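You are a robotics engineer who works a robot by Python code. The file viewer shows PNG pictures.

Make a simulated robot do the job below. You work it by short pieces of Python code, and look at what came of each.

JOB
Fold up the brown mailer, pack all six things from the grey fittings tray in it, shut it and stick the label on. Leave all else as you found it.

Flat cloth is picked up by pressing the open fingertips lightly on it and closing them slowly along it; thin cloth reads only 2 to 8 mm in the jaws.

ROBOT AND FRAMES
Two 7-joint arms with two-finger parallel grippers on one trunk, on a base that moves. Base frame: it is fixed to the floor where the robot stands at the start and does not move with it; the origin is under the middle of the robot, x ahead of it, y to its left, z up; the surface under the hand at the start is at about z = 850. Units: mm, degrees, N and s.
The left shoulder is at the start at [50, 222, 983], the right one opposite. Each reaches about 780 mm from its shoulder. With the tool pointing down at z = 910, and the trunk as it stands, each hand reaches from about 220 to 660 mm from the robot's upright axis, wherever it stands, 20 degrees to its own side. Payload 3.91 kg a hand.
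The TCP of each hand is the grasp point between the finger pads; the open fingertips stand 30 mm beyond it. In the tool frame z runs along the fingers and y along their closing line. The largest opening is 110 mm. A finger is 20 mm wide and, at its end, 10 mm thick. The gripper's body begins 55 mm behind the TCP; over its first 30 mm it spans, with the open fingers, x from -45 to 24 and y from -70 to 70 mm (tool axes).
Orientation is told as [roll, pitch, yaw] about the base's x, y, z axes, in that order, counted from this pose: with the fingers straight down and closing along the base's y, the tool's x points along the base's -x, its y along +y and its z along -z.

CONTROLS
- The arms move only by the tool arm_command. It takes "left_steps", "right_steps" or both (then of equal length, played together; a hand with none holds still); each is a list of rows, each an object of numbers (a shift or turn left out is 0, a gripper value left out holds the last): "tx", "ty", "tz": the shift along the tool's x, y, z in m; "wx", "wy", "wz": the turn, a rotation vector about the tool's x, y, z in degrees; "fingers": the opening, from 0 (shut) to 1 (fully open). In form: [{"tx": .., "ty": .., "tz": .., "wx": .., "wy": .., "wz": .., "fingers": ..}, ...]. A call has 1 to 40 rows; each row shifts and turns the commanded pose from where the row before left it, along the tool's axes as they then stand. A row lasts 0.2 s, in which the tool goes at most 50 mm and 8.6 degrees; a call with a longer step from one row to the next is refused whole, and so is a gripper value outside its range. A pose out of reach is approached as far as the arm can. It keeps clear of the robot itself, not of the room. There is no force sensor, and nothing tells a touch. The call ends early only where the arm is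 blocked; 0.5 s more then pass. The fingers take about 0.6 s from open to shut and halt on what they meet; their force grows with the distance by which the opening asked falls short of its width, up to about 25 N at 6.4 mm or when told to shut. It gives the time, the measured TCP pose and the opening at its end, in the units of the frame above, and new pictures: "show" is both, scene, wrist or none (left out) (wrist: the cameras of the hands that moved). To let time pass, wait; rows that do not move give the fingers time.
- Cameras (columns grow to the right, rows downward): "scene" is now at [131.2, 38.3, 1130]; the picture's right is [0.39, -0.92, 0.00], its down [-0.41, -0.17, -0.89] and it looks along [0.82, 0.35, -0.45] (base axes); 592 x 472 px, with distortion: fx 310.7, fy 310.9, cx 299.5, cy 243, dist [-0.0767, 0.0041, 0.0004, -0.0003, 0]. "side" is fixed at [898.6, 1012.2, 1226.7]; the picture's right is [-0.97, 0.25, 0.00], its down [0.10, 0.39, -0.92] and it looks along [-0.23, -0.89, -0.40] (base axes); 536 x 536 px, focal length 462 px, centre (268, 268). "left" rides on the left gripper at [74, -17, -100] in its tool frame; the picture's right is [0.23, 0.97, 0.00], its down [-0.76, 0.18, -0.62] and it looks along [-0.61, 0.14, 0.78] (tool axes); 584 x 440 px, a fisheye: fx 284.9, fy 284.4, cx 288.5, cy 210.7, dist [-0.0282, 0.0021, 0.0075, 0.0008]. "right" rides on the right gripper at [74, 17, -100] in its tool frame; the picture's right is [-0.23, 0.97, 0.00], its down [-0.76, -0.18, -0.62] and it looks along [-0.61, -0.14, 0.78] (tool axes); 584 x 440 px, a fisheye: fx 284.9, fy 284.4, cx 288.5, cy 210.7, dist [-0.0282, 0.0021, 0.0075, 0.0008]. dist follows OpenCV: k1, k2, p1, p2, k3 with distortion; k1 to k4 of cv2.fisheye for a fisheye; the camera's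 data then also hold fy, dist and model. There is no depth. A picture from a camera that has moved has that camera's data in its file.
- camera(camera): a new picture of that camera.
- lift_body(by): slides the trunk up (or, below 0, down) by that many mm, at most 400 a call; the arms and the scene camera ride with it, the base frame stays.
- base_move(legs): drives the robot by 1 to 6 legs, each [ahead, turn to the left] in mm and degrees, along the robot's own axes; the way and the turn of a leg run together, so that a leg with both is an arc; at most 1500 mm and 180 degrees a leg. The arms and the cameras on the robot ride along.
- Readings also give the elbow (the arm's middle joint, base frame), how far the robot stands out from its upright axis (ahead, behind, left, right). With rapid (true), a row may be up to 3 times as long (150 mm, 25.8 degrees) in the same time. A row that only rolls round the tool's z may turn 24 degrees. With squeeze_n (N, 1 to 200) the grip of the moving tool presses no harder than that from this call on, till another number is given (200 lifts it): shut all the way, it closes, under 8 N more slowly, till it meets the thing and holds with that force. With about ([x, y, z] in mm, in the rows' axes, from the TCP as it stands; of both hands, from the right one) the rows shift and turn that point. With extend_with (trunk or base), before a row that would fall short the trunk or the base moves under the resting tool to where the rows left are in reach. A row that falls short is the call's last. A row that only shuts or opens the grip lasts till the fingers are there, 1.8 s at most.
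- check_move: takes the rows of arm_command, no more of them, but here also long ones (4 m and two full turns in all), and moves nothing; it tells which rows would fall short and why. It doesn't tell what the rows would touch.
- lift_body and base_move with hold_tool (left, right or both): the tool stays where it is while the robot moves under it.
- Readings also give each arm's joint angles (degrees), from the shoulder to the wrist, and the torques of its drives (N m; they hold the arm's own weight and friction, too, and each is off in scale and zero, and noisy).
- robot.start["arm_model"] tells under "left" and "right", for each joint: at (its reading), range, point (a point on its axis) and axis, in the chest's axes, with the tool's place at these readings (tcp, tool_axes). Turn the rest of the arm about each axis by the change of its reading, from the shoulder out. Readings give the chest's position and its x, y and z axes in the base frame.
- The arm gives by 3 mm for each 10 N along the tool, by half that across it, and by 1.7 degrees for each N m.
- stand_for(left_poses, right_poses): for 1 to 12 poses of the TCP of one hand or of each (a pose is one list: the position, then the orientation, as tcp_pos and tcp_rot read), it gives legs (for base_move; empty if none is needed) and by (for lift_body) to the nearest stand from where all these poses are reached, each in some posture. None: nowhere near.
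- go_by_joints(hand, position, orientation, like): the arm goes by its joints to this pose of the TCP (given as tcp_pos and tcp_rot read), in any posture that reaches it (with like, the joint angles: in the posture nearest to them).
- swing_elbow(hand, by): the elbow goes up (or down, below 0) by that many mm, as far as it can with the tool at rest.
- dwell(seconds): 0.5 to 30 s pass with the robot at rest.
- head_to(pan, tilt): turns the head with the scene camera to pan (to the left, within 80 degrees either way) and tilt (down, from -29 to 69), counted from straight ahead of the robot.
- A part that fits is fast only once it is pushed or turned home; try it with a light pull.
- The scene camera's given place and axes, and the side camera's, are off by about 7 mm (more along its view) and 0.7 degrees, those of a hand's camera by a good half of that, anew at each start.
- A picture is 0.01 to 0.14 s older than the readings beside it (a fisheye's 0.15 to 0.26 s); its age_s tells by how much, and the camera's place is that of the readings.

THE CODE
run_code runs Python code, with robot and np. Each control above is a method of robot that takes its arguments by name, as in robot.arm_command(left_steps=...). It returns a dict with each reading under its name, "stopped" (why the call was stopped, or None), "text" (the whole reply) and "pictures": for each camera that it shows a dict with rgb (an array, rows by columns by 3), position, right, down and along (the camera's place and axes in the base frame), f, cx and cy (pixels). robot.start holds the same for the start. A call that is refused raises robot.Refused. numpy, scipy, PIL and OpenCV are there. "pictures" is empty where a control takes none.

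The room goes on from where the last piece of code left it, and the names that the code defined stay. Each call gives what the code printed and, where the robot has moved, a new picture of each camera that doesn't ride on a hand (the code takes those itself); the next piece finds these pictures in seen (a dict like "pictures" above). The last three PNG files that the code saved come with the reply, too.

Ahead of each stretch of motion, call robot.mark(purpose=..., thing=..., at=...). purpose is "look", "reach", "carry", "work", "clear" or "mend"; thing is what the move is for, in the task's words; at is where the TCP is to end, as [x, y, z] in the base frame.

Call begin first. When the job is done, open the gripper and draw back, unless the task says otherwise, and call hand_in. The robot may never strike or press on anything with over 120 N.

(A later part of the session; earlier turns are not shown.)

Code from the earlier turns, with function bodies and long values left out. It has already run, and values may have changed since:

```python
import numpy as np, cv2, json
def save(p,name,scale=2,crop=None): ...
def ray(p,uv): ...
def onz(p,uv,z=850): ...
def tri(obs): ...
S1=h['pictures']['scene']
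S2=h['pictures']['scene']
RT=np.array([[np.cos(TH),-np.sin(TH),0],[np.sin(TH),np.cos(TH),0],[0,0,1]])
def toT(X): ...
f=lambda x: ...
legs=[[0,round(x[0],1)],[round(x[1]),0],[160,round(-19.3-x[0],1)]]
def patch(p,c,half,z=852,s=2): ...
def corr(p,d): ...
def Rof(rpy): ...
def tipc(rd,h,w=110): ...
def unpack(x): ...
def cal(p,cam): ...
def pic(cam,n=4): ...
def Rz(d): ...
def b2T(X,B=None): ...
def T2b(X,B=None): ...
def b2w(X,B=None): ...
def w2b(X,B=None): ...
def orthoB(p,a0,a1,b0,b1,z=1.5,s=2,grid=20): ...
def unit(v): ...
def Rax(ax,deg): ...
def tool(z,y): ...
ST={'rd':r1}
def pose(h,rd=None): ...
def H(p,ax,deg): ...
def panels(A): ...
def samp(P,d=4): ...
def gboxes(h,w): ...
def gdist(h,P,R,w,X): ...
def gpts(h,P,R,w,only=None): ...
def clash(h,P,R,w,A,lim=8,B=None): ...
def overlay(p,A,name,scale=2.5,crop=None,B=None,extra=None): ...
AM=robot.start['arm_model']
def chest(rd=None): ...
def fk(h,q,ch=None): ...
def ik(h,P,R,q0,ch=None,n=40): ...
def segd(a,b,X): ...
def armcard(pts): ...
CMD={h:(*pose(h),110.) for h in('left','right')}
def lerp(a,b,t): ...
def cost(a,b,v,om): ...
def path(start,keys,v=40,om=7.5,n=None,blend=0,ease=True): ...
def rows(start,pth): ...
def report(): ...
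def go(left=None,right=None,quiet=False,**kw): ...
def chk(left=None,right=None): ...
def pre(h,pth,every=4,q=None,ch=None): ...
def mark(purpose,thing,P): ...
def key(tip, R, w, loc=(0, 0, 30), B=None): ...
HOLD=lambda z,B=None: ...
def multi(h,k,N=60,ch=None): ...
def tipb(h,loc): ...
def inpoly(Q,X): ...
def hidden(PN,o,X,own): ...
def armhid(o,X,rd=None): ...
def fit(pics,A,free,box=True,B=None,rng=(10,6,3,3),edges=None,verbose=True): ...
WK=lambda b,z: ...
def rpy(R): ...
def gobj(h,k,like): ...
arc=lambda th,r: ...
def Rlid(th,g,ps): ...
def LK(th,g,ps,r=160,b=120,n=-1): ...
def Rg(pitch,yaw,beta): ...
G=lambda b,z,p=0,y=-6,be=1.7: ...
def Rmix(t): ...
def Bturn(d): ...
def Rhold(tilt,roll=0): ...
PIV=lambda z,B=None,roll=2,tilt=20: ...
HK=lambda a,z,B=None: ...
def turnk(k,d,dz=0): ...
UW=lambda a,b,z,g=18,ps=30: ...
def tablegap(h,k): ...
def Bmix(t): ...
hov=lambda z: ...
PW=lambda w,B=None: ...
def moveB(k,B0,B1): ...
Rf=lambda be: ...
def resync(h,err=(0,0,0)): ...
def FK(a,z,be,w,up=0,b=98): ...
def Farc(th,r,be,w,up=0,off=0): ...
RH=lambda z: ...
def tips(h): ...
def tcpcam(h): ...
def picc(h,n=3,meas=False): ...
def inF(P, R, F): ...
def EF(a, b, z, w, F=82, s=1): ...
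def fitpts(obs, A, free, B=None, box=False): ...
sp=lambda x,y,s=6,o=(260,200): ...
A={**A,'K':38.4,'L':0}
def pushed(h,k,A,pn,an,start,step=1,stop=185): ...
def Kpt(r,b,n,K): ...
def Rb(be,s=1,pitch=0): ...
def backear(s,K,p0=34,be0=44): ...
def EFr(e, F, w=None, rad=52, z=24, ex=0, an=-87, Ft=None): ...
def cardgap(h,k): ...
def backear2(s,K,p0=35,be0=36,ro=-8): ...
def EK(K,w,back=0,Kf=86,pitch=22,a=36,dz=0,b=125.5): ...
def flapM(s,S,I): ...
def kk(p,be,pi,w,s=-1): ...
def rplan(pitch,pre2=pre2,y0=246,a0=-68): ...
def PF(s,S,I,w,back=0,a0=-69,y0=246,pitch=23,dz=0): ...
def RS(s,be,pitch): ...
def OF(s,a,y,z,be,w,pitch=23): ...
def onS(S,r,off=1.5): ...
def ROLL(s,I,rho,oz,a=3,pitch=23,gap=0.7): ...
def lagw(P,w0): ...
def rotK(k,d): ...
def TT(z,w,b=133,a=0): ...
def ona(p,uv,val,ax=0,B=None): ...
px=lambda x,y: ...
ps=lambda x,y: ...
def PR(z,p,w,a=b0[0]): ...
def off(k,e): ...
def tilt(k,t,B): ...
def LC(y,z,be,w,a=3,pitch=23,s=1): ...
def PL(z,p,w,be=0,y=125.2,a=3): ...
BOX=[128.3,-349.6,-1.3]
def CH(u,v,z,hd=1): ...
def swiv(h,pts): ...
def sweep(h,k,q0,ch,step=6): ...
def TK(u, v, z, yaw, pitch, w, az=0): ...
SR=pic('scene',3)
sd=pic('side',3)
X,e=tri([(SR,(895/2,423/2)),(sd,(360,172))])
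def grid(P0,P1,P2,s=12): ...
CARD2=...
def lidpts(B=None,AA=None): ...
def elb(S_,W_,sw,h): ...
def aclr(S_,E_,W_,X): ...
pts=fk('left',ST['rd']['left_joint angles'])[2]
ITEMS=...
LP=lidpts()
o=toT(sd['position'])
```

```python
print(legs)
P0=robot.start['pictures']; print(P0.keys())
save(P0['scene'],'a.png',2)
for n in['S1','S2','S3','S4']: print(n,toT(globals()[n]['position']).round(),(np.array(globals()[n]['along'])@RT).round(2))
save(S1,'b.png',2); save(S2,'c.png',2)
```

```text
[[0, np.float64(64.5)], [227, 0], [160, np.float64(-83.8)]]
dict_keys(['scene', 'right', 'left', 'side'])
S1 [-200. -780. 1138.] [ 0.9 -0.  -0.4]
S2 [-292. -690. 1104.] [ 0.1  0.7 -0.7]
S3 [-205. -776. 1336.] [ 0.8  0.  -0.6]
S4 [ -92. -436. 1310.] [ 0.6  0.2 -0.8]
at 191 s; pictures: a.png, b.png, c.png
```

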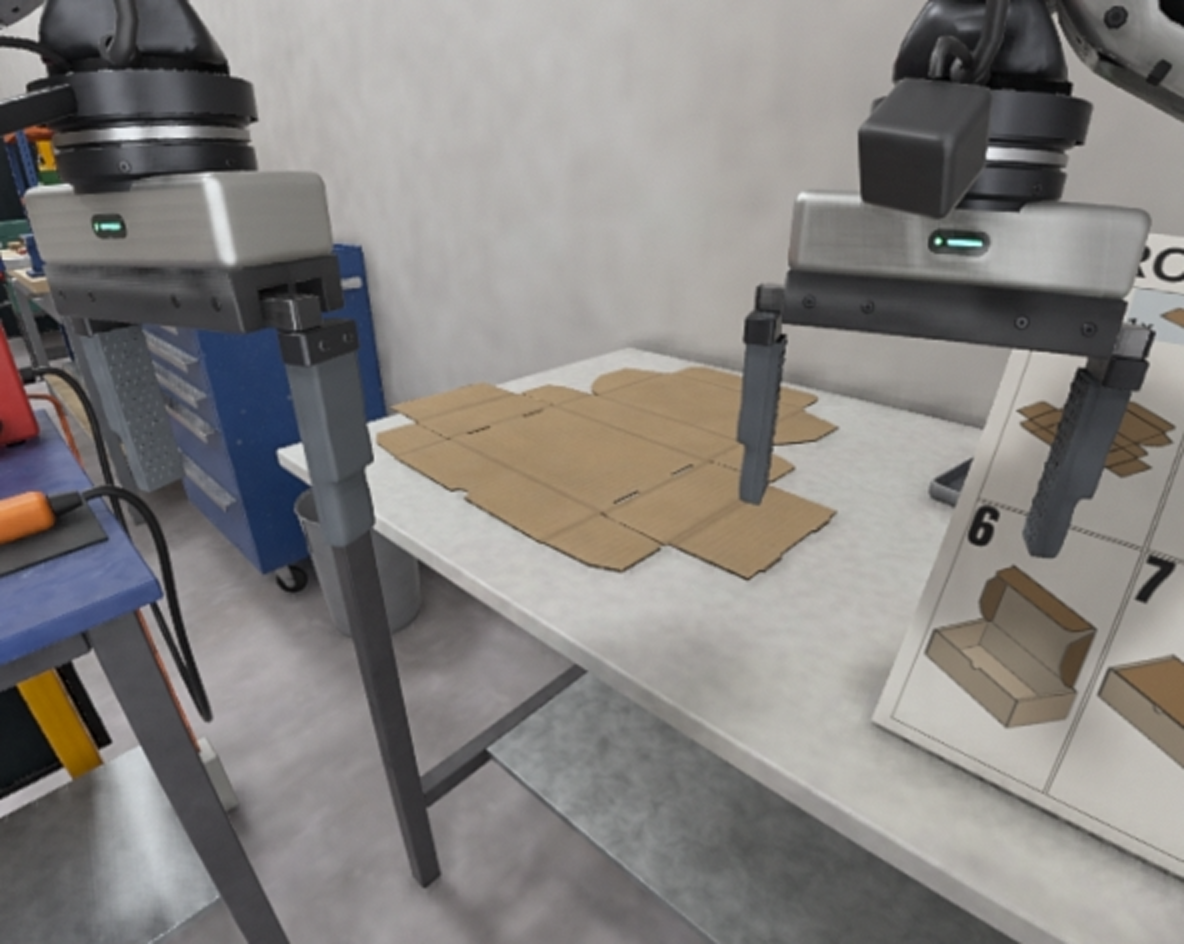

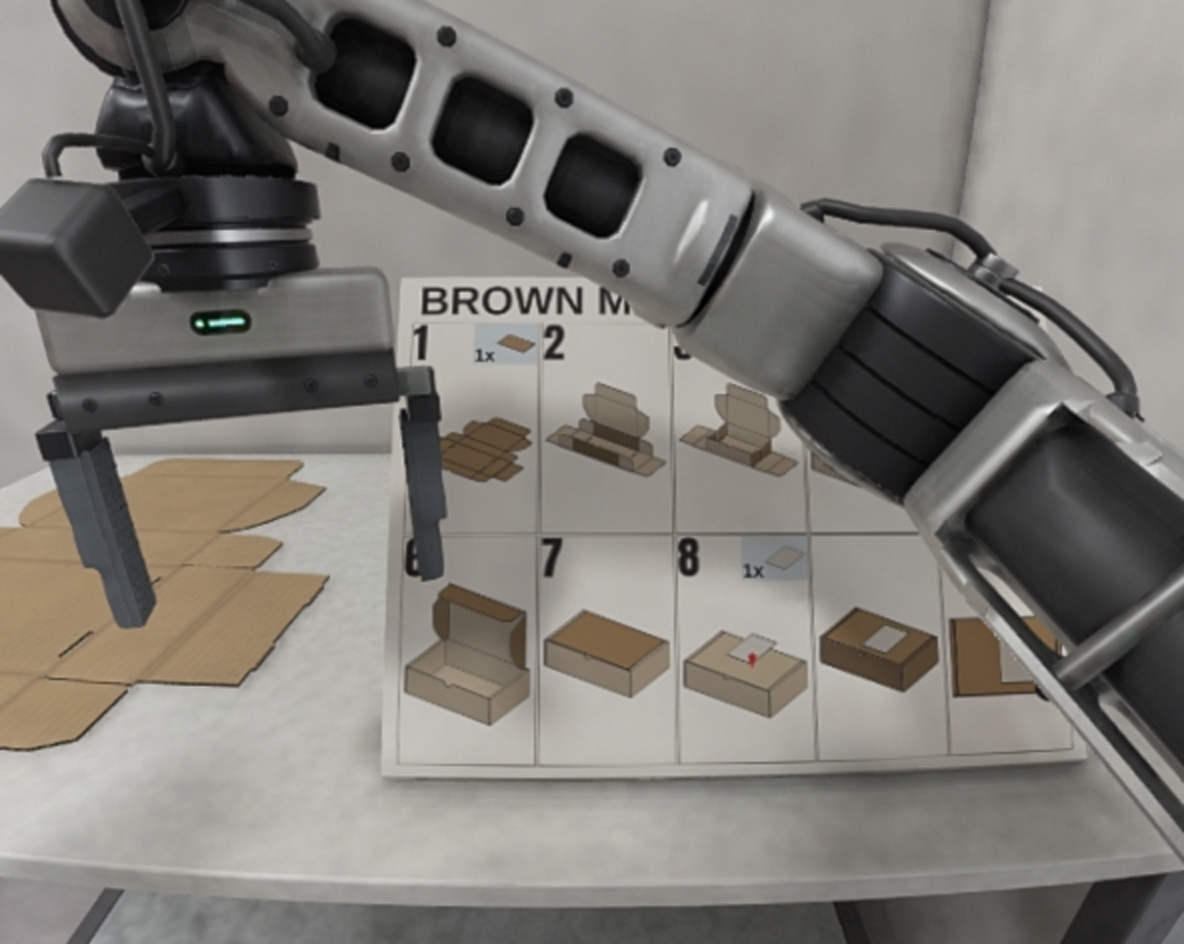

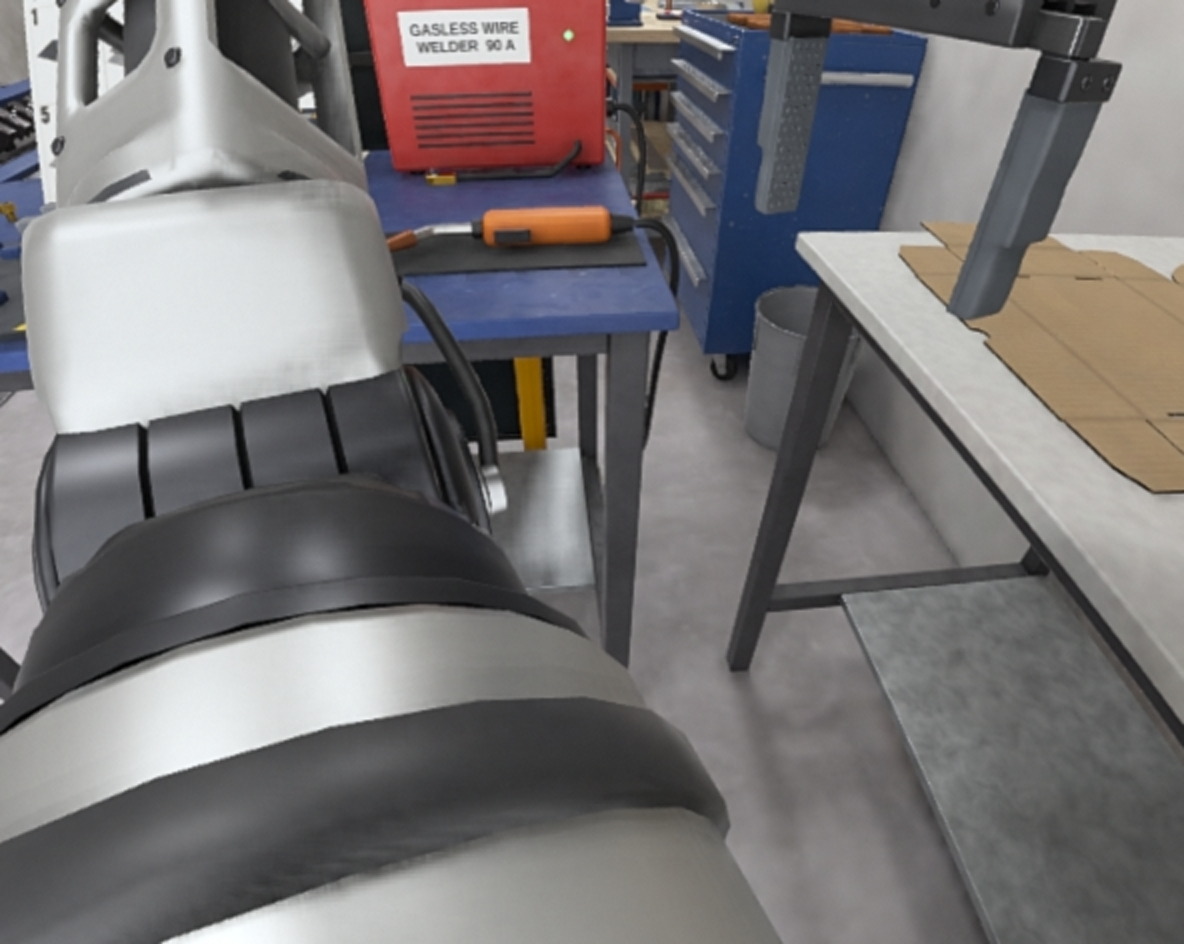

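```python
print(toT(onz(S2,[(395/2,172/2),(603/2,165/2),(678/2,315/2),(420/2,322/2)],857)).round())
BP=[300,-330,35]
LP=lidpts(BP)
PK={'latch1':(530,-672,-100,0,-100),'latch1b':(530,-672,-100,12,-10),'blue':(448,-670,-70,0,-70),'green':(462,-772,18,10,18),'foot1':(385,-808,-60,15,-60),'foot2':(490,-852,-45,25,-45),'latch2':(392,-880,0,0,0),'latch2b':(392,-880,-90,25,-90)}
q0=[90,20,-80,70,70,-80,0]
for cu,cv,hd in [(-160,-780,-15),(-205,-760,-30),(-205,-820,-30),(-225,-730,-45)]:
    ch=CH(cu,cv,1241,hd); print((cu,cv,hd),(ch[0]+ch[1]@np.array([50,222,0])).round())
    for n,(u,v,yaw,pitch,az) in PK.items():
        k=TK(u,v,858,yaw,pitch,60,az); e,res=sweep('left',k,q0,ch,step=8)
        if e>1 or not res: print('  ',n,'fail',round(e)); continue
        s=''
        for sw in(0,20,40,60):
            r=min(res,key=lambda x:abs(x[0]-sw))
            if abs(r[0]-sw)<8:
                pts=fk('left',r[2],ch)[2]; s+=f'{sw}:{aclr(pts[1],pts[3],pts[5],CARD2):.0f}/{aclr(pts[1],pts[3],pts[5],LP):.0f} '
        r=min(res,key=lambda x:abs(x[0]-30))
        print('  ',n,'sw',round(res[0][0]),round(res[-1][0]),s,r[2].round())
```

```text
[[-493.  283.  857.]
 [-192.  278.  857.]
 [-176. -205.  857.]
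 [-397. -195.  857.]]
(-160, -780, -15) [ -54. -579. 1241.]
   latch1 fail 26
   latch1b sw -145 54 0:58/193 20:63/195 40:65/195 60:65/195  [  81.   21. -119.   35.  109.  -54.  -72.]
   blue sw -146 52 0:93/196 20:99/200 40:101/204  [  88.   28. -125.   56.  110.  -60.  -32.]
   green sw -130 52 0:28/266 20:45/273 40:61/295  [  86.   13. -124.   50.  100.  -58.   72.]
   foot1 sw -115 49 0:43/226 20:52/234 40:63/267  [  91.   24. -127.   78.   97.  -40.    8.]
   foot2 sw -132 52 0:19/272 20:30/277 40:44/295 60:54/306  [  83.   12. -122.   47.  107.  -36.    4.]
   latch2 sw -106 51 0:-10/324 20:13/334 40:39/356  [  84.   -2. -123.   41.  112.  -64.   54.]
   latch2b sw -120 51 0:33/253 20:44/262 40:57/284  [  86.   15. -125.   61.  128.  -38.  -48.]
(-205, -760, -30) [ -51. -593. 1241.]
   latch1 fail 38
   latch1b sw -144 55 0:59/192 20:68/195 40:72/195 60:72/195  [  81.   38. -119.   39.  110.  -52.  -71.]
   blue sw -148 46 0:91/196 20:99/200 40:103/204  [  85.   46. -119.   59.  105.  -61.  -31.]
   green sw -145 51 0:34/261 20:51/269 40:68/293  [  86.   31. -124.   54.   99.  -56.   73.]
   foot1 sw -131 44 0:43/226 20:53/235 40:64/265  [  92.   41. -128.   81.   96.  -39.    8.]
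   foot2 sw -146 53 0:24/267 20:38/274 40:53/294 60:63/307  [  84.   29. -122.   52.  107.  -34.    5.]
   latch2 sw -143 51 0:-12/312 20:22/326 40:50/352  [  85.   17. -123.   47.  111.  -62.   57.]
   latch2b sw -148 50 0:34/250 20:46/256 40:62/283  [  87.   33. -125.   64.  127.  -37.  -48.]
(-205, -820, -30) [ -51. -653. 1241.]
   latch1 fail 12
   latch1b sw -146 50 0:39/195 20:50/195 40:61/195  [  81.   46. -119.   42.  111.  -51.  -77.]
   blue sw -148 46 0:74/204 20:83/204 40:92/204  [  86.   54. -120.   61.  105.  -60.  -36.]
   green sw -148 45 0:25/270 20:52/279 40:76/303  [  88.   40. -125.   63.   96.  -54.   72.]
   foot1 sw -142 42 0:29/249 20:43/249 40:61/278  [  93.   51. -129.   87.   94.  -39.    4.]
   foot2 sw -150 48 0:16/274 20:34/279 40:62/302  [  85.   39. -124.   60.  105.  -32.    4.]
   latch2 sw -140 50 0:-4/304 20:36/322 40:69/353  [  88.   29. -124.   62.  107.  -59.   59.]
   latch2b sw -150 46 0:24/263 20:43/268 40:65/294  [  88.   43. -126.   72.  126.  -36.  -52.]
(-225, -730, -45) [ -33. -608. 1241.]
   latch1 fail 2
   latch1b sw -145 50 0:78/184 20:86/188 40:93/195  [  81.   60. -116.   50.  104.  -50.  -65.]
   blue sw -146 43 0:101/191 20:109/196 40:114/204  [  87.   66. -121.   67.  104.  -59.  -28.]
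   green sw -148 45 0:52/240 20:66/249 40:84/279  [  89.   50. -125.   64.   95.  -55.   78.]
   foot1 sw -145 37 0:50/214 20:60/221 40:72/252  [  94.   60. -130.   88.   90.  -39.   13.]
   foot2 sw -149 50 0:38/245 20:56/254 40:74/282  [  84.   50. -120.   62.   97.  -33.   14.]
   latch2 sw -149 49 0:3/285 20:42/306 40:71/336  [  87.   37. -123.   59.  108.  -60.   63.]
   latch2b sw -149 46 0:46/234 20:60/240 40:77/273  [  86.   53. -123.   73.  120.  -35.  -42.]
at 191 s; pictures: none, as the robot has not moved
```

```python
print(toT(onz(S2,[(40/2,178/2),(10/2,330/2),(5/2,205/2)],857)).round())
BP=[320,-370,32]; B0=list(BOX)
kL=CMD['left']; kR=CMD['right']
print('left tip box',T2b(kL[0]+30*kL[1][:,2]).round(1),(Rz(-BOX[2])@kL[1]).round(2))
RLb=Rhold(20)
g0=key((-5,124.2,42),RLb,30); g1=(g0[0],g0[1],0.)
r1=(kR[0],kR[1],28.); r2=(kR[0]+np.array([-22,0,82.]),kR[1],28.)
cq=chest(); 
def CK(h,x,y,z,yaw,pitch,w,ch=None):
    ch=ch or chest(); hd=np.degrees(np.arctan2(ch[1][1,0],ch[1][0,0]))
    return (ch[0]+Rz(hd)@np.array([x,y,z],float),Rz(hd+yaw)@Rhold(pitch),float(w))
rp=CK('right',235,-215,-325,0,12,28)
PR_=path(r2,[(np.array([10,-540,985.]),kR[1],28),(np.array([-75,-640,945.]),rp[1],28),rp],blend=2)
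q=pre('right',path(kR,[r2])+PR_,3); print('gaps',[tablegap('right',k) for k in PR_[::2]],[cardgap('right',k) for k in PR_[::3]])
drag=[moveB(g1,B0,list(np.array(B0)+(np.array(BP)-B0)*t)) for t in np.linspace(0,1,6)[1:]]
PD=path(g1,drag,v=28,om=5); q=pre('left',path(kL,[g0])+PD,3)
d1=(PD[-1][0],PD[-1][1],30.); d2=(d1[0]+np.array([-25,-8,85.]),d1[1],40.)
lt=CK('left',250,410,-165,-10,8,62); print(lt[0])
PT=path(d1,[d2,lt],blend=2); q=pre('left',PT,3,q); qtrav=q
chP=CH(-205,-720,1241,-40)
ltP=CK('left',250,410,-165,-10,8,62,chP); print('at P',ltP[0].round(),cardgap('left',ltP),'right',CK('right',235,-215,-325,0,12,28,chP)[0].round())
# pick and drop preview
def trial(seq,q,ch,k0):
    for nm,ks in seq:
        P_=path(k0,ks,blend=2); mc=999; ml=999; me=0; mm=999; rg=np.array(AM['left']['range'])
        for k in P_:
            q,e,pts=ik('left',k[0],k[1],q,ch); me=max(me,e); mc=min(mc,aclr(pts[1],pts[3],pts[5],CARD2)); ml=min(ml,aclr(pts[1],pts[3],pts[5],LP)); mm=min(mm,np.minimum(q-rg[:,0],rg[:,1]-q).min())
        print(nm,len(P_),'e',round(me,1),'card',round(mc),'lid',round(ml),'marg',round(mm),'sw',round(swiv('left',pts)),q.round()); k0=P_[-1]
    return q
LP=lidpts(BP)
def up(k,dz): return (k[0]+np.array([0,0,dz]),k[1],k[2])
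def DK(a,b,yaw,pitch,w=60): return key((a,b,8),Rz(yaw)@Rhold(pitch),w,B=BP)
pk=[TK(448,-670,858,-70,0,60,-70),TK(462,-772,858,18,10,60,18),TK(385,-808,858,-60,15,60,-60),TK(490,-852,858,-45,22,60,-45),TK(392,-880,858,0,0,60,0),TK(530,-672,858,-100,10,60,-10)]
dr=[DK(10,62,-90,0),DK(38,-75,0,10),DK(-38,-75,0,15),DK(-38,-15,0,22),DK(20,-12,0,0),DK(-35,55,-90,0)]
seq=[];prev=None
for i in range(6):
    seq.append((f'pick{i}',([up(prev,120)] if prev else [])+[up(pk[i],110),pk[i]])); seq.append((f'drop{i}',[up(pk[i],110),up(dr[i],120),dr[i]])); prev=dr[i]
trial(seq,qtrav,chP,ltP);
```

```text
[[-1109.   426.   857.]
 [ -788.  -149.   857.]
 [-1079.   284.   857.]]
left tip box [ -8.  121.4  63.5] [[-0.9  0.   0.3]
 [ 0.   1.   0.1]
 [-0.3  0.1 -0.9]]
0 [ 114. -476.  911.] q [  69.   18.  -90.  101. -135.   87.  -93.] e 0.0 elb [  -8. -759. 1102.] card 161
3 [  96. -476.  979.] q [  77.   19.  -87.  109. -126.   93.  -89.] e 0.0 elb [   4. -763. 1144.] card 188
6 [  18. -537.  981.] q [  82.   31.  -94.  132. -123.   94.  -77.] e 0.0 elb [ -13. -821. 1167.] card 218
8 [ -35. -593.  964.] q [  81.   43.  -98.  142. -123.   91.  -77.] e 13.0 elb [ -50. -878. 1166.] card 249
9 [ -59. -622.  949.] q [  78.   52. -101.  142. -125.   88.  -81.] e 41.6 elb [ -81. -910. 1162.] card 252
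10 [ -78. -649.  927.] q [  75.   60. -105.  142. -131.   84.  -86.] e 58.6 elb [-118. -938. 1157.] card 241
11 [ -89. -671.  897.] q [  69.   66. -109.  142. -140.   79.  -89.] e 53.6 elb [-148. -954. 1151.] card 241
12 [ -94. -681.  881.] q [  66.   68. -111.  142. -145.   76.  -91.] e 44.2 elb [-161. -959. 1148.] card 244
gaps [99.0, 99.3, 89.0, 79.1, 77.8] ['body:114', 'tip-:111', 'tip-:128']
0 [ 116. -225.  920.] q [ 64.  58. -80. 114.  56. -73.  56.] e 0.0 elb [-132.   -3. 1133.] card 451
3 [ 159. -238.  920.] q [ 66.  49. -79. 103.  55. -78.  66.] e 0.0 elb [ -95.  -34. 1123.] card 416
6 [ 213. -259.  920.] q [ 69.  36. -79.  86.  54. -82.  75.] e 0.0 elb [ -51.  -85. 1119.] card 371
8 [ 241. -273.  920.] q [ 71.  28. -79.  75.  54. -83.  79.] e 0.0 elb [ -31. -118. 1120.] card 349
[ -89.5  -55.9 1040.6]
0 [ 236. -274.  938.] q [ 72.  29. -79.  78.  55. -85.  80.] e 0.0 elb [ -31. -113. 1128.] card 348
3 [ 166. -242. 1004.] q [ 79.  45. -79. 102.  65. -91.  79.] e 0.0 elb [ -69.  -46. 1166.] card 405
6 [  76. -177. 1021.] q [ 79.  68. -78. 121.  74. -89.  65.] e 0.0 elb [-161.   23. 1186.] card 505
9 [ -14. -111. 1032.] q [ 79.  93. -76. 133.  85. -84.  40.] e 0.0 elb [-286.   51. 1210.] card 608
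12 [ -90.  -56. 1041.] q [ 79. 114. -76. 135.  94. -82.  12.] e 0.0 elb [-392.   31. 1230.] card 626
at P [ 250. -567. 1076.] body:23 right [ -163. -1036.   916.]
pick0 10 e 0.0 card 117 lid 155 marg 12 sw 6 [ 64.  61. -82.  68.  84. -71. -23.]
drop0 15 e 0.0 card 121 lid 43 marg 25 sw 39 [  70.  114. -115.   88.  103.  -48.  -50.]
pick1 18 e 0.0 card 57 lid 45 marg 25 sw -3 [ 65.  46. -79.  63.  68. -73.  78.]
drop1 15 e 0.0 card 64 lid 53 marg 30 sw 33 [ 58.  98. -97.  90.  84. -48.  69.]
pick2 17 e 0.0 card 59 lid 55 marg 35 sw 1 [ 61.  56. -81.  87.  71. -59.  13.]
drop2 17 e 0.0 card 61 lid 147 marg 22 sw 34 [ 56. 103. -99. 112.  60. -48.  97.]
pick3 16 e 0.0 card 40 lid 148 marg 24 sw -5 [ 64.  42. -77.  57.  71. -54.  12.]
drop3 17 e 0.0 card 48 lid 171 marg 16 sw 42 [  58.  111. -110.  118.   41.  -43.  109.]
pick4 17 e 0.0 card -5 lid 173 marg 15 sw -11 [ 66.  31. -76.  55.  72. -79.  64.]
drop4 18 e 0.0 card 4 lid 33 marg 26 sw 38 [  60.  104. -103.   86.  103.  -49.   49.]
pick5 22 e 0.0 card 89 lid 35 marg 35 sw 0 [ 63.  53. -76.  49.  78. -65. -63.]
drop5 16 e 0.0 card 97 lid 88 marg 21 sw 43 [  63.  117. -112.  100.   97.  -42.  -41.]
at 191 s; pictures: none, as the robot has not moved
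```

```python
chP=CH(-205,-720,1241,-40); chL=CH(-200,-800,1241,-35); ch0=CH(0,0,0,0)
def roomclr(h,q,ch,w=28):
    P,R,pts,_=fk(h,q,ch); G=gpts(h,P,R,w)
    wall=min(G[:,1].min()+1235,pts[3][1]-52+1240,pts[5][1]-50+1235)
    card=min(min(gdist(h,P,R,w,CARD2).values()),aclr(pts[1],pts[3],pts[5],CARD2))
    return round(wall),round(card),tablegap(h,(P,R,w))
qr2=pre('right',path(kR,[r2]),99)
rg=np.array(AM['right']['range']); out=[]
for x,y,z in [(300,-100,-290),(330,-130,-270),(290,-40,-280),(340,-100,-240),(320,-160,-290),(280,-60,-300)]:
  for pitch in(20,35,50):
    for az in(0,30,60):
        R=Rz(az)@Rhold(pitch); k=(np.array([x,y,z],float),R,28.)
        e,res=sweep('right',k,qr2,ch0,step=8)
        if e>1: continue
        for r in res:
            q=r[2]; mg=np.minimum(q-rg[:,0],rg[:,1]-q).min()
            if mg<8 or r[0]>-30: continue
            a=roomclr('right',q,chP); b=roomclr('right',q,chL)
            out.append((min(min(a),min(b)+25,80)-0.1*np.abs(q-qr2).max(),(x,y,z,pitch,az),round(r[0]),q.round(),r[3].round(),a,b))
out.sort(key=lambda x:-x[0])
seen_=set()
for o in out:
    if o[1] in seen_: continue
    seen_.add(o[1]); print(o)
    if len(seen_)>12: break
```

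```text
0 [ 114. -476.  911.] q [  69.   18.  -90.  101. -135.   87.  -93.] e 0.0 elb [  -8. -759. 1102.] card 161
3 [  96. -476.  979.] q [  77.   19.  -87.  109. -126.   93.  -89.] e 0.0 elb [   4. -763. 1144.] card 188
(np.float64(11.56357370897593), (290, -40, -280, 20, 60), -47, array([  29.,   28.,  -57.,  135., -140.,  100., -164.]), array([ 192., -346., -231.]), (79, 75, 79.4), (-6, 54, 79.4))
(np.float64(5.955696664638018), (290, -40, -280, 20, 30), -41, array([  37.,   26.,  -69.,  136., -148.,  105., -126.]), array([ 221., -338., -215.]), (67, 78, 79.5), (-15, 59, 79.4))
(np.float64(-18.014625134081612), (340, -100, -240, 20, 30), -41, array([  35.,   33.,  -49.,  136., -136.,  107., -139.]), array([ 209., -374., -201.]), (47, 98, 119.4), (-38, 74, 119.4))
at 191 s; pictures: none, as the robot has not moved
```

```python
rs=np.random.RandomState(1); out=[]
G0=gpts('right',np.zeros(3),np.eye(3),28.)
CS=CARD2[::4]
def quick(q,ch,F):
    P,R,pts=F; P=ch[1]@P+ch[0]; R=ch[1]@R; pts=pts@ch[1].T+ch[0]
    G=G0[::3]@R.T+P
    wall=min(G[:,1].min()+1235,pts[3][1]-52+1240,pts[5][1]-50+1235)
    ucard=np.where(G[:,2]<880,0,61+(G[:,2]-861)*0.58)
    return min(wall,(ucard-G[:,0]).min()*0.87)
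for i in range(25000):
    q=np.array([rs.uniform(-50,60),rs.uniform(0,30),rs.uniform(-90,0),rs.uniform(70,135),rs.uniform(-155,-60),rs.uniform(20,105),rs.uniform(-160,-20)])
    P,R,pts,_=fk('right',q,ch0)
    G=G0[::3]@R.T+P
    # keep off own body: chest front 156, legs
    if ((G[:,0]<np.where(G[:,2]>-330,190,150))&(G[:,1]>-250)).any(): continue
    a=quick(q,chP,(P,R,pts)); b=quick(q,chL,(P,R,pts))
    out.append((min(a,b+10,70)-0.15*np.abs(q-qr2).max()-0.03*np.abs(q-qr2).sum(),q.round(),P.round(),R[:,2].round(2),pts[3].round(),round(a),round(b)))
out.sort(key=lambda x:-x[0])
for o in out[:12]: print(o)
```

```text
(np.float64(58.351750122584214), array([  32.,    0.,  -43.,  129., -131.,   93.,  -62.]), array([ 293.,  106., -128.]), array([ 0.1,  0.8, -0.6]), array([ 219., -210., -245.]), 91, 78)
(np.float64(58.093762133284415), array([ 45.,   0., -54., 112., -82.,  51., -86.]), array([228., 184., -22.]), array([-0.5,  0.9,  0. ]), array([ 269., -206., -202.]), 122, 65)
(np.float64(57.80498158983162), array([  42.,    0.,  -43.,  123., -106.,  105.,  -50.]), array([ 255.,   83., -123.]), array([-0.3,  0.6, -0.7]), array([ 260., -210., -212.]), 123, 67)
(np.float64(57.54256870395378), array([ 32.,   4., -46., 113., -88.,  63., -76.]), array([267., 149., -86.]), array([-0.4,  0.9, -0.1]), array([ 219., -228., -245.]), 83, 65)
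(np.float64(57.00288713404445), array([ 46.,   1., -52., 117., -90.,  99., -76.]), array([ 207.,   93., -134.]), array([-0.5,  0.5, -0.7]), array([ 274., -213., -197.]), 129, 57)
(np.float64(56.70792930402363), array([  37.,    1.,  -41.,  121., -101.,   48.,  -65.]), array([294., 142.,  26.]), array([-0.1,  1. ,  0.2]), array([ 241., -214., -229.]), 149, 75)
(np.float64(56.69448046675105), array([  34.,    3.,  -35.,  132., -140.,   68.,  -78.]), array([365.,  86., -18.]), array([ 0.4,  0.9, -0.1]), array([ 229., -228., -239.]), 110, 70)
(np.float64(56.66994098775113), array([  38.,    2.,  -37.,  113.,  -80.,   90., -120.]), array([255.,  89., -78.]), array([-0.6,  0.8, -0.3]), array([ 244., -222., -226.]), 119, 66)
(np.float64(56.593578775735345), array([  30.,    5.,  -43.,  121.,  -92.,   67., -124.]), array([245., 129., -76.]), array([-0.4,  0.9, -0.1]), array([ 213., -233., -250.]), 115, 75)
(np.float64(56.5251142096318), array([  43.,    0.,  -38.,  118., -121.,   42.,  -67.]), array([370., 131.,  66.]), array([0.2, 0.9, 0.2]), array([ 263., -211., -209.]), 121, 65)
(np.float64(56.11669638929708), array([  22.,    2.,  -47.,  110.,  -94.,   70., -106.]), array([ 239.,  157., -165.]), array([-0.4,  0.9, -0.2]), array([ 173., -219., -272.]), 76, 61)
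(np.float64(56.04253215871337), array([  26.,    3.,  -37.,  118., -109.,   92.,  -52.]), array([ 285.,   95., -171.]), array([-0.3,  0.8, -0.5]), array([ 193., -224., -262.]), 72, 59)
at 191 s; pictures: none, as the robot has not moved
```

```python
for o in [o for o in out if o[2][1]<30][:6]: print(o)
qpark=np.array([24,4,-40,122,-132,92,-90.])
P,R,pts,_=fk('right',qpark,ch0); print(P.round(),R.round(2),pts[[3,5]].round()); G=gpts('right',P,R,28.); print(G.min(0).round(),G.max(0).round())
print(roomclr('right',qpark,chP),roomclr('right',qpark,chL))
for t in np.linspace(0,1,6):
    P,R,pts,_=fk('right',qr2+(qpark-qr2)*t); print(P.round(),clash('right',P,R,28.,A,30),round(aclr(pts[1],pts[3],pts[5],CARD2)))
```

```text
(np.float64(55.61247889165797), array([  18.,   14.,  -36.,  129., -113.,   95.,  -58.]), array([ 260.,   28., -219.]), array([-0.2,  0.7, -0.7]), array([ 154., -285., -272.]), 102, 66)
(np.float64(54.276021195651744), array([   6.,   22.,  -39.,  120., -116.,   89.,  -73.]), array([ 227.,   -0., -334.]), array([-0.3,  0.7, -0.7]), array([  93., -322., -278.]), 80, 62)
(np.float64(54.02186291414378), array([ 22.,   6., -23., 132., -81.,  93., -79.]), array([221.,  25., -71.]), array([-0.5,  0.9, -0.2]), array([ 179., -245., -268.]), 151, 84)
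(np.float64(53.67771332658715), array([  31.,    6.,  -25.,  130., -154.,   41., -100.]), array([442.,  -0.,  68.]), array([0.7, 0.7, 0.3]), array([ 219., -243., -245.]), 141, 63)
(np.float64(53.63999216963032), array([  34.,    4.,  -19.,  129., -120.,   86.,  -88.]), array([382.,  25., -33.]), array([ 0.3,  0.9, -0.3]), array([ 233., -236., -236.]), 125, 59)
(np.float64(53.48360710593766), array([  25.,   10.,  -26.,  131.,  -70.,   83., -123.]), array([207.,  23., -42.]), array([-0.6,  0.8, -0. ]), array([ 189., -263., -261.]), 145, 64)
[ 323.   82. -202.] [[-0.9  0.4  0.1]
 [ 0.3  0.6  0.7]
 [ 0.3  0.7 -0.7]] [[ 185. -230. -266.]
 [ 313.  -57.  -73.]]
[ 213. -136. -242.] [390. 123.   5.]
(173, 25, 149.1) (93, 11, 149.1)
[  96. -476.  979.] ['Sr/tip-:27', 'Rr/tip+:25', 'Ir/tip+:25'] 139
[  56. -433.  974.] ['F/tip-:23', 'Fr/tip-:28', 'Sr/tip-:28', 'Rr/tip-:23', 'Ir/tip-:23'] 125
[  23. -401.  979.] ['F/tip-:21'] 120
[   1. -382.  990.] [] 125
[ -10. -376. 1000.] [] 140
[ -11. -382. 1004.] [] 167
at 191 s; pictures: none, as the robot has not moved
```

```python
for qpark in [np.array([14,14,-36,122,-118,88,-75.]),np.array([14,14,-30,122,-122,88,-85.]),np.array([10,12,-28,120,-125,88,-85.])]:
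    P,R,pts,_=fk('right',qpark,ch0); G=gpts('right',P,R,28.); print(P.round(),R[:,2].round(2),R[:,0].round(2),pts[[3,5]].round().tolist(),G.min(0).round(),G.max(0).round())
    print(roomclr('right',qpark,chP),roomclr('right',qpark,chL))
    s=''
    for t in np.linspace(0,1,6):
        P,R,pts,_=fk('right',qr2+(qpark-qr2)*t); s+=f"{P.round()} {clash('right',P,R,28.,A,15)} {tablegap('right',(P,R,28.))} | "
    print(s)
print(chk(left=path(kL,[g0])+PD,right=[r1,r1]+path(r1,[r2])))
```

```text
[ 286.   40. -257.] [-0.1  0.8 -0.6] [-0.6  0.4  0.7] [[136.0, -283.0, -279.0], [313.0, -105.0, -137.0]] [ 222. -185. -293.] [389.  79. -55.]
(161, 42, 97.9) (78, 28, 97.9)
[  96. -476.  979.] [] 97.9 | [  49. -443.  961.] ['F/tip-:7', 'Fr/tip-:13', 'Sr/tip-:14', 'Rr/tip-:8', 'Ir/tip-:8'] 75.5 | [  10. -421.  955.] [] 68.3 | [ -18. -410.  955.] [] 68.6 | [ -36. -412.  955.] [] 80.2 | [ -47. -426.  949.] [] 86.4 | 
[ 328.   16. -251.] [ 0.   0.8 -0.7] [-0.7  0.4  0.5] [[137.0, -284.0, -278.0], [327.0, -128.0, -127.0]] [ 243. -208. -290.] [410.  55. -44.]
(136, 31, 101.3) (75, 13, 101.3)
[  96. -476.  979.] [] 97.9 | [  55. -441.  968.] ['Rr/tip-:13', 'Ir/tip-:13'] 82.4 | [  25. -421.  968.] ['F/tip-:8'] 79.8 | [   7. -415.  969.] [] 79.6 | [  -1. -425.  967.] [] 76.7 | [  -5. -449.  955.] [] 67.8 | 
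[ 329.   14. -274.] [ 0.   0.8 -0.7] [-0.7  0.5  0.6] [[118.0, -275.0, -286.0], [327.0, -129.0, -149.0]] [ 250. -210. -312.] [412.  52. -66.]
(132, 19, 79.2) (71, 5, 79.2)
[  96. -476.  979.] [] 97.9 | [  55. -439.  966.] ['F/tip-:15', 'Rr/tip-:14', 'Ir/tip-:14'] 80.1 | [  25. -417.  963.] ['F/tip-:5'] 75.2 | [   9. -412.  961.] [] 71.1 | [   1. -424.  952.] [] 62.5 | [  -4. -451.  932.] [] 46.8 | 
every row is in reach
at 191 s; pictures: scene, side
```

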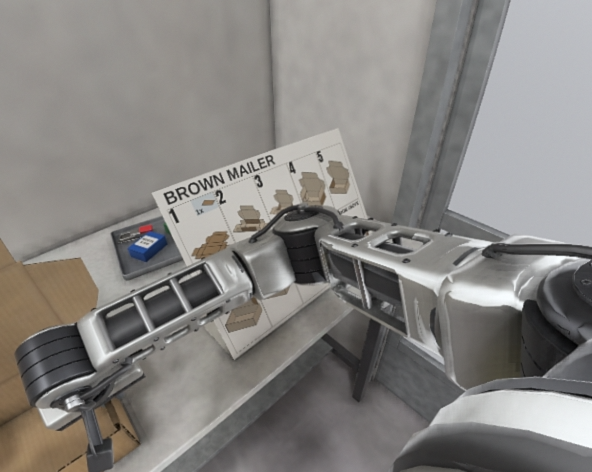

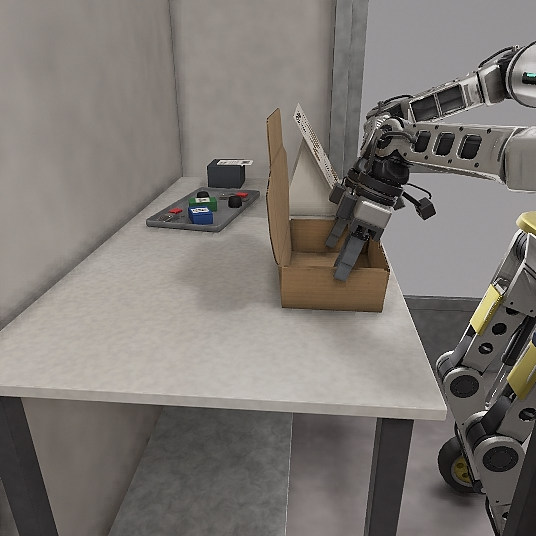

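```python
for qpark in [np.array([12,24,-36,124,-116,88,-70.]),np.array([14,22,-34,128,-112,90,-62.]),np.array([10,26,-38,124,-116,88,-70.])]:
    P,R,pts,_=fk('right',qpark,ch0); G=gpts('right',P,R,28.); print(P.round(),R[:,2].round(2),R[:,0].round(2),pts[[3,5]].round().tolist(),G.min(0).round(),G.max(0).round(),roomclr('right',qpark,chP),roomclr('right',qpark,chL))
print(clash('left',*g0,A,8))
mark('reach','brown mailer (left wall), to slide it beside the tray',g0[0])
go(left=path(kL,[g0])+[g1,g1],right=[kR,r1,r1])
```

```text
[ 276.  -12. -292.] [-0.2  0.7 -0.7] [-0.5  0.6  0.6] [[123.0, -333.0, -267.0], [306.0, -140.0, -155.0]] [ 211. -222. -327.] [382.  26. -77.] (134, 59, 65.8) (45, 42, 64.0)
[ 270.   -2. -251.] [-0.2  0.7 -0.7] [-0.5  0.5  0.7] [[134.0, -323.0, -268.0], [302.0, -139.0, -123.0]] [ 204. -220. -284.] [377.  36. -45.] (134, 78, 107.6) (46, 62, 106.9)
[ 256.  -19. -311.] [-0.2  0.6 -0.7] [-0.5  0.6  0.6] [[113.0, -342.0, -266.0], [296.0, -140.0, -170.0]] [ 194. -223. -345.] [373.  19. -95.] (134, 66, 54.1) (43, 46, 48.9)
[]
left P [ 116.1 -227.1  924.9] err [ 0.2 -2.   4.7] [-0.1 -0.6 -0.1] w 9.2 q [ 67.  58. -82. 115.  57. -72.  57.] elb [-129.   -1. 1137.] card 450 tq [6.61, 3.12, 2.87, 0.61, 0.1, 0.02, -0.03]
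right P [ 116.6 -474.7  895.2] err [-1.3  1.4 -2.2] [-1.   0.1  0.2] w 28.2 q [  67.   17.  -90.   99. -136.   86.  -94.] elb [  -8. -754. 1090.] card 154 tq [12.39, -0.32, 6.03, 2.35, -0.3, -0.06, 0.1]
t 192.2 chest [-332.2 -470.8 1202.9] stopped None
at 192 s; pictures: scene, side
```

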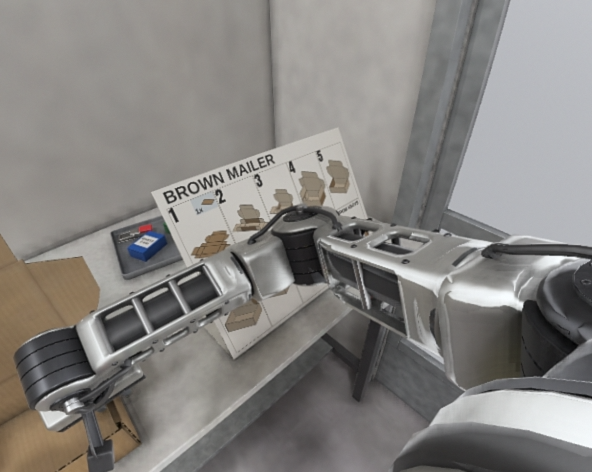

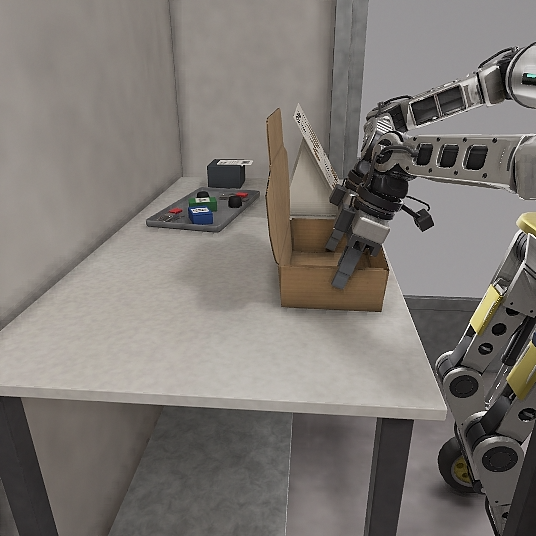

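```python
g1=(g1[0]+np.array([0,-1.5,5.5]),g1[1],0.); B0=[BOX[0],BOX[1]-1.5,BOX[2]]
drag=[moveB(g1,B0,list(np.array(B0)+(np.array(BP)-B0)*t)) for t in np.linspace(0,1,6)[1:]]
PD=path(g1,drag,v=28,om=5)
Rup=path(r1,[r2])
r3=(np.array([30,-490,985.]),r2[1],28.)
mark('carry','brown mailer, beside the fittings tray',PD[-1][0])
go(left=[g1]*len(Rup)+PD,right=Rup)
```

```text
left P [ 242.  -275.5  925.5] err [ 0.8 -2.7 -0.2] [ 0.  -0.2 -0. ] w 9.2 q [ 71.  28. -78.  76.  53. -84.  79.] elb [ -31. -120. 1119.] card 346 tq [14.25, 0.15, 4.78, 1.28, -0.32, 0.14, -0.03]
right P [  97.  -474.6  979.8] err [1.  1.5 0.4] [-1.   0.1  0.3] w 28.2 q [  73.   17.  -83.  108. -129.   98.  -92.] elb [  -1. -757. 1124.] card 184 tq [12.03, 0.39, 6.12, 1.59, -0.28, -0.13, 0.07]
t 195.2 chest [-332.9 -469.4 1203.9] stopped None
at 195 s; pictures: scene, side
```

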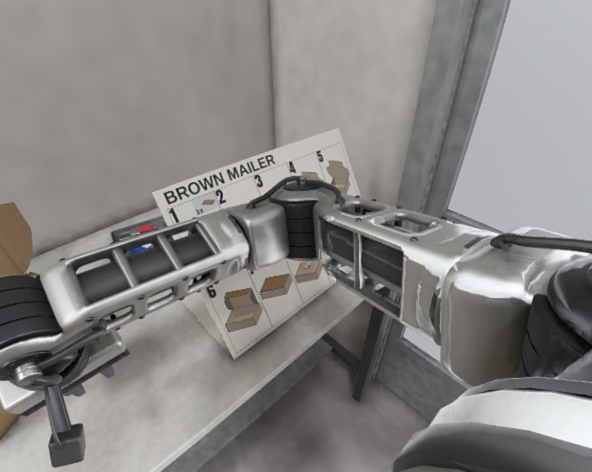

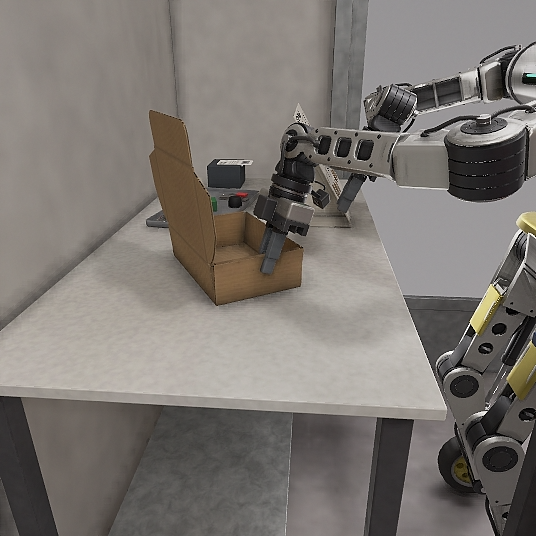

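```python
BOX=[BP[0]+0.5,BP[1]-2,BP[2]]
kk=CMD['left']; d1=(kk[0],kk[1],30.); d2=(kk[0]+np.array([-20,-10,75.]),kk[1],36.)
lt=CK('left',225,440,-150,-10,8,66)
PT=[d1]+path(d1,[d2,lt],blend=2); pre('left',PT,4); print(chk(left=PT)); print([clash('left',*k,A,4) for k in PT[:6]])
mark('clear','brown mailer',lt[0]); go(left=PT)
qpark=np.array([14,22,-34,128,-112,90,-62.]); P,R,_,_=fk('right',qpark)
mark('clear','brown mailer (right arm out of the way of the card)',P)
gobj('right',(P,R,28.),qpark); print(ST['rd']['stands out'])
```

```text
0 [ 241. -273.  926.] q [ 71.  28. -78.  76.  54. -84.  78.] e 0.0 elb [ -31. -118. 1119.] card 349
4 [ 165. -238. 1004.] q [ 79.  46. -79. 102.  65. -92.  78.] e 0.0 elb [ -72.  -43. 1164.] card 409
8 [  47. -149. 1028.] q [ 79.  76. -76. 126.  78. -88.  59.] e 0.0 elb [-203.   40. 1192.] card 544
12 [ -71.  -59. 1047.] q [ 80. 110. -75. 134.  93. -83.  20.] e 0.0 elb [-374.   38. 1224.] card 625
14 [-115.  -26. 1054.] q [ 81. 122. -75. 133.  98. -84.   2.] e 0.0 elb [-427.   15. 1231.] card 625
every row is in reach
[[], [], [], [], [], []]
left P [-114.3  -26.6 1053.7] err [ 1.  -0.9 -0.2] [ 0.  -0.  -0.3] w 66.0 q [ 75. 122. -72. 133.  99. -80.   2.] elb [-426.   11. 1245.] card 625 tq [0.54, 4.26, 4.53, -0.58, 0.1, 0.13, -0.06]
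right P [  97.1 -474.7  979.8] err [1.2 1.4 0.4] [-1.   0.1  0.2] w 28.2 q [  73.   17.  -83.  108. -128.   98.  -92.] elb [  -1. -757. 1124.] card 183 tq [12.24, -0.46, 5.98, 1.71, -0.33, -0.12, 0.07]
t 199.2 chest [-332.7 -469.4 1203.6] stopped None
left P [-114.2  -26.5 1053.7] err [ 1.1 -0.9 -0.2] [-0.  -0.1 -0.3] w 66.0 q [ 76. 122. -73. 133.  99. -81.   2.] elb [-427.   14. 1242.] card 625 tq [0.52, 3.1, 4.82, -0.47, -0.04, 0.13, 0.0]
right P [ -61.7 -466.7  951.6] err [ 1.1 -0.1 -1.4] [ 0.  -0.1 -0.4] w 28.2 q [  24.   33.  -47.  128. -106.   76.  -57.] elb [-157. -839.  975.] card 195 tq [7.56, 1.48, 3.62, 3.85, 0.52, -0.66, 0.04]
t 201.4 chest [-332.7 -469.5 1203.5] stopped None
[352.0, 293.0, 545.0, 444.0]
at 201 s; pictures: scene, side
```

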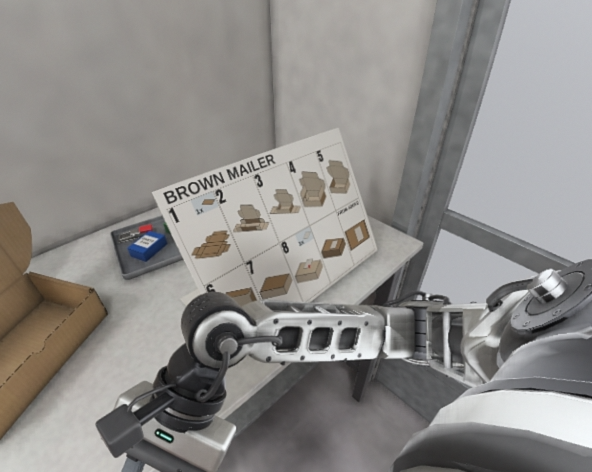

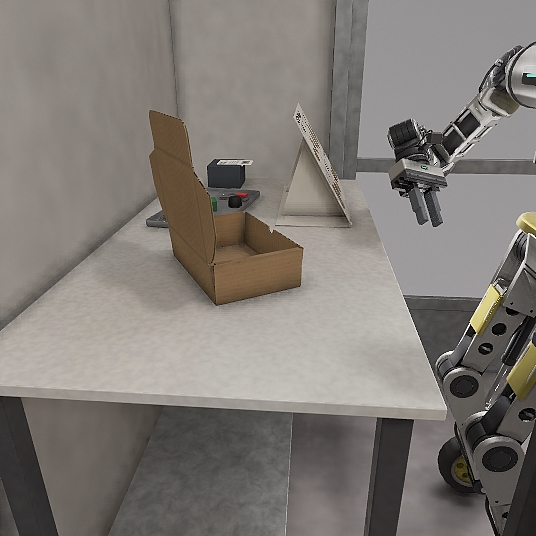

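```python
def drive(p,legs,n=12):
    u,v,h=p; out=[]
    for d,t in legs:
        for i in range(n):
            hm=np.radians(h+t/n/2); s=d/n*(np.sinc(t/n/360)); u+=s*np.cos(hm); v+=s*np.sin(hm); h+=t/n; out.append((u,v,h))
    return out
def here():
    rd=ST['rd']; x,y,h=rd['robot x, y, heading']; c,R=chest(); return (c[0],c[1],np.degrees(np.arctan2(R[1,0],R[0,0])))
from scipy.optimize import least_squares
def sweepclr(tr,z=1240):
    qs={h:ST['rd'][h+'_joint angles'] for h in('left','right')}; o=dict(rear=-1e9,thigh=-1e9,knee=-1e9,wall=1e9,card=1e9,lid=1e9)
    LP=lidpts()
    for u,v,h in tr:
        R=Rz(h)[:2,:2]; c=np.array([u,v])
        o['rear']=max(o['rear'],(c+R@[-293,130])[1]); o['thigh']=max(o['thigh'],(c+R@[60,180])[0],(c+R@[60,-180])[0]); o['knee']=max(o['knee'],(c+R@[130,180])[1],(c+R@[-60,200])[1])
        for hh in qs:
            P,Rr,pts,_=fk(hh,qs[hh],CH(u,v,z,h)); o['wall']=min(o['wall'],pts[3][1]-72+1245,gpts(hh,P,Rr,66)[:,1].min()+1235)
            o['card']=min(o['card'],min(gdist(hh,P,Rr,66,CARD2).values()),aclr(pts[1],pts[3],pts[5],CARD2)); o['lid']=min(o['lid'],min(gdist(hh,P,Rr,66,LP).values()))
    return {k:round(x) for k,x in o.items()}
p0=here(); print(p0)
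f=lambda x:[[x[0],30],[50,-40-30-p0[2]],[x[1],0]]
r=least_squares(lambda x:np.array(drive(p0,f(x))[-1][:2])-[-205,-720],[-150,300]); legsP=[[round(float(a),1),round(float(b),1)] for a,b in f(r.x)]; print(legsP,drive(p0,legsP)[-1],sweepclr(drive(p0,legsP)))
```

```text
(np.float64(-332.66731942465645), np.float64(-469.4750201946996), np.float64(0.9581528097856525))
[[-167.3, 30.0], [50.0, -71.0], [313.3, 0.0]] (np.float64(-205.1197326510344), np.float64(-720.2194943781151), np.float64(-40.041847190214355)) {'rear': -231, 'thigh': -43, 'knee': -273, 'wall': 59, 'card': 60, 'lid': 175}
at 201 s; pictures: none, as the robot has not moved
```

```python
def rebase():
    for h in('left','right'): resync(h)
mark('reach','the six things in the grey fittings tray (drive to where the left arm reaches past the card)',CK('left',225,440,-150,-10,8,66,chP)[0])
rd=robot.lift_body(by=36); ST['rd']=rd; print(rd['stopped'],rd['trunk travel left (down, up)'])
rd=robot.base_move(legs=legsP); ST['rd']=rd; rebase(); report(); print(here(),rd['text'][:200])
rd=robot.head_to(pan=55,tilt=40); ST['rd']=rd
Lp=picc('left',3); save(Lp,'l.png',2)
```

```text
None [-482.0, 1.0]
left P [ 252.1 -503.4 1088.9] err [0. 0. 0.] [0. 0. 0.] w 66.0 q [ 76. 122. -72. 133.  99. -81.   2.] elb [  35. -279. 1276.] card 235 tq [0.58, 3.88, 4.7, -0.29, -0.02, 0.17, -0.05]
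right P [  17.1 -875.7  988.2] err [0. 0. 0.] [0. 0. 0.] w 28.2 q [  25.   33.  -47.  128. -106.   76.  -57.] elb [ -289. -1108.  1006.] card 218 tq [6.62, 1.69, 3.77, 4.21, 0.42, -0.78, 0.13]
t 209.1 chest [-196.4 -711.1 1237. ] stopped None
(np.float64(-196.37964152186078), np.float64(-711.1429718388176), np.float64(-37.855661408327705)) clock: 209.1
left_tcp_pos: [652.6, 75.3, 1088.9]
left_tcp_rot: [-0.1, -8.1, -67.5]
left_grip_width: 66.0
left_joint angles: [76.0, 122.0, -72.1, 132.9, 99.2, -81.3, 1.9]
left_joint torques: [0.58, 3.8
at 211 s; pictures: scene, side, l.png
```

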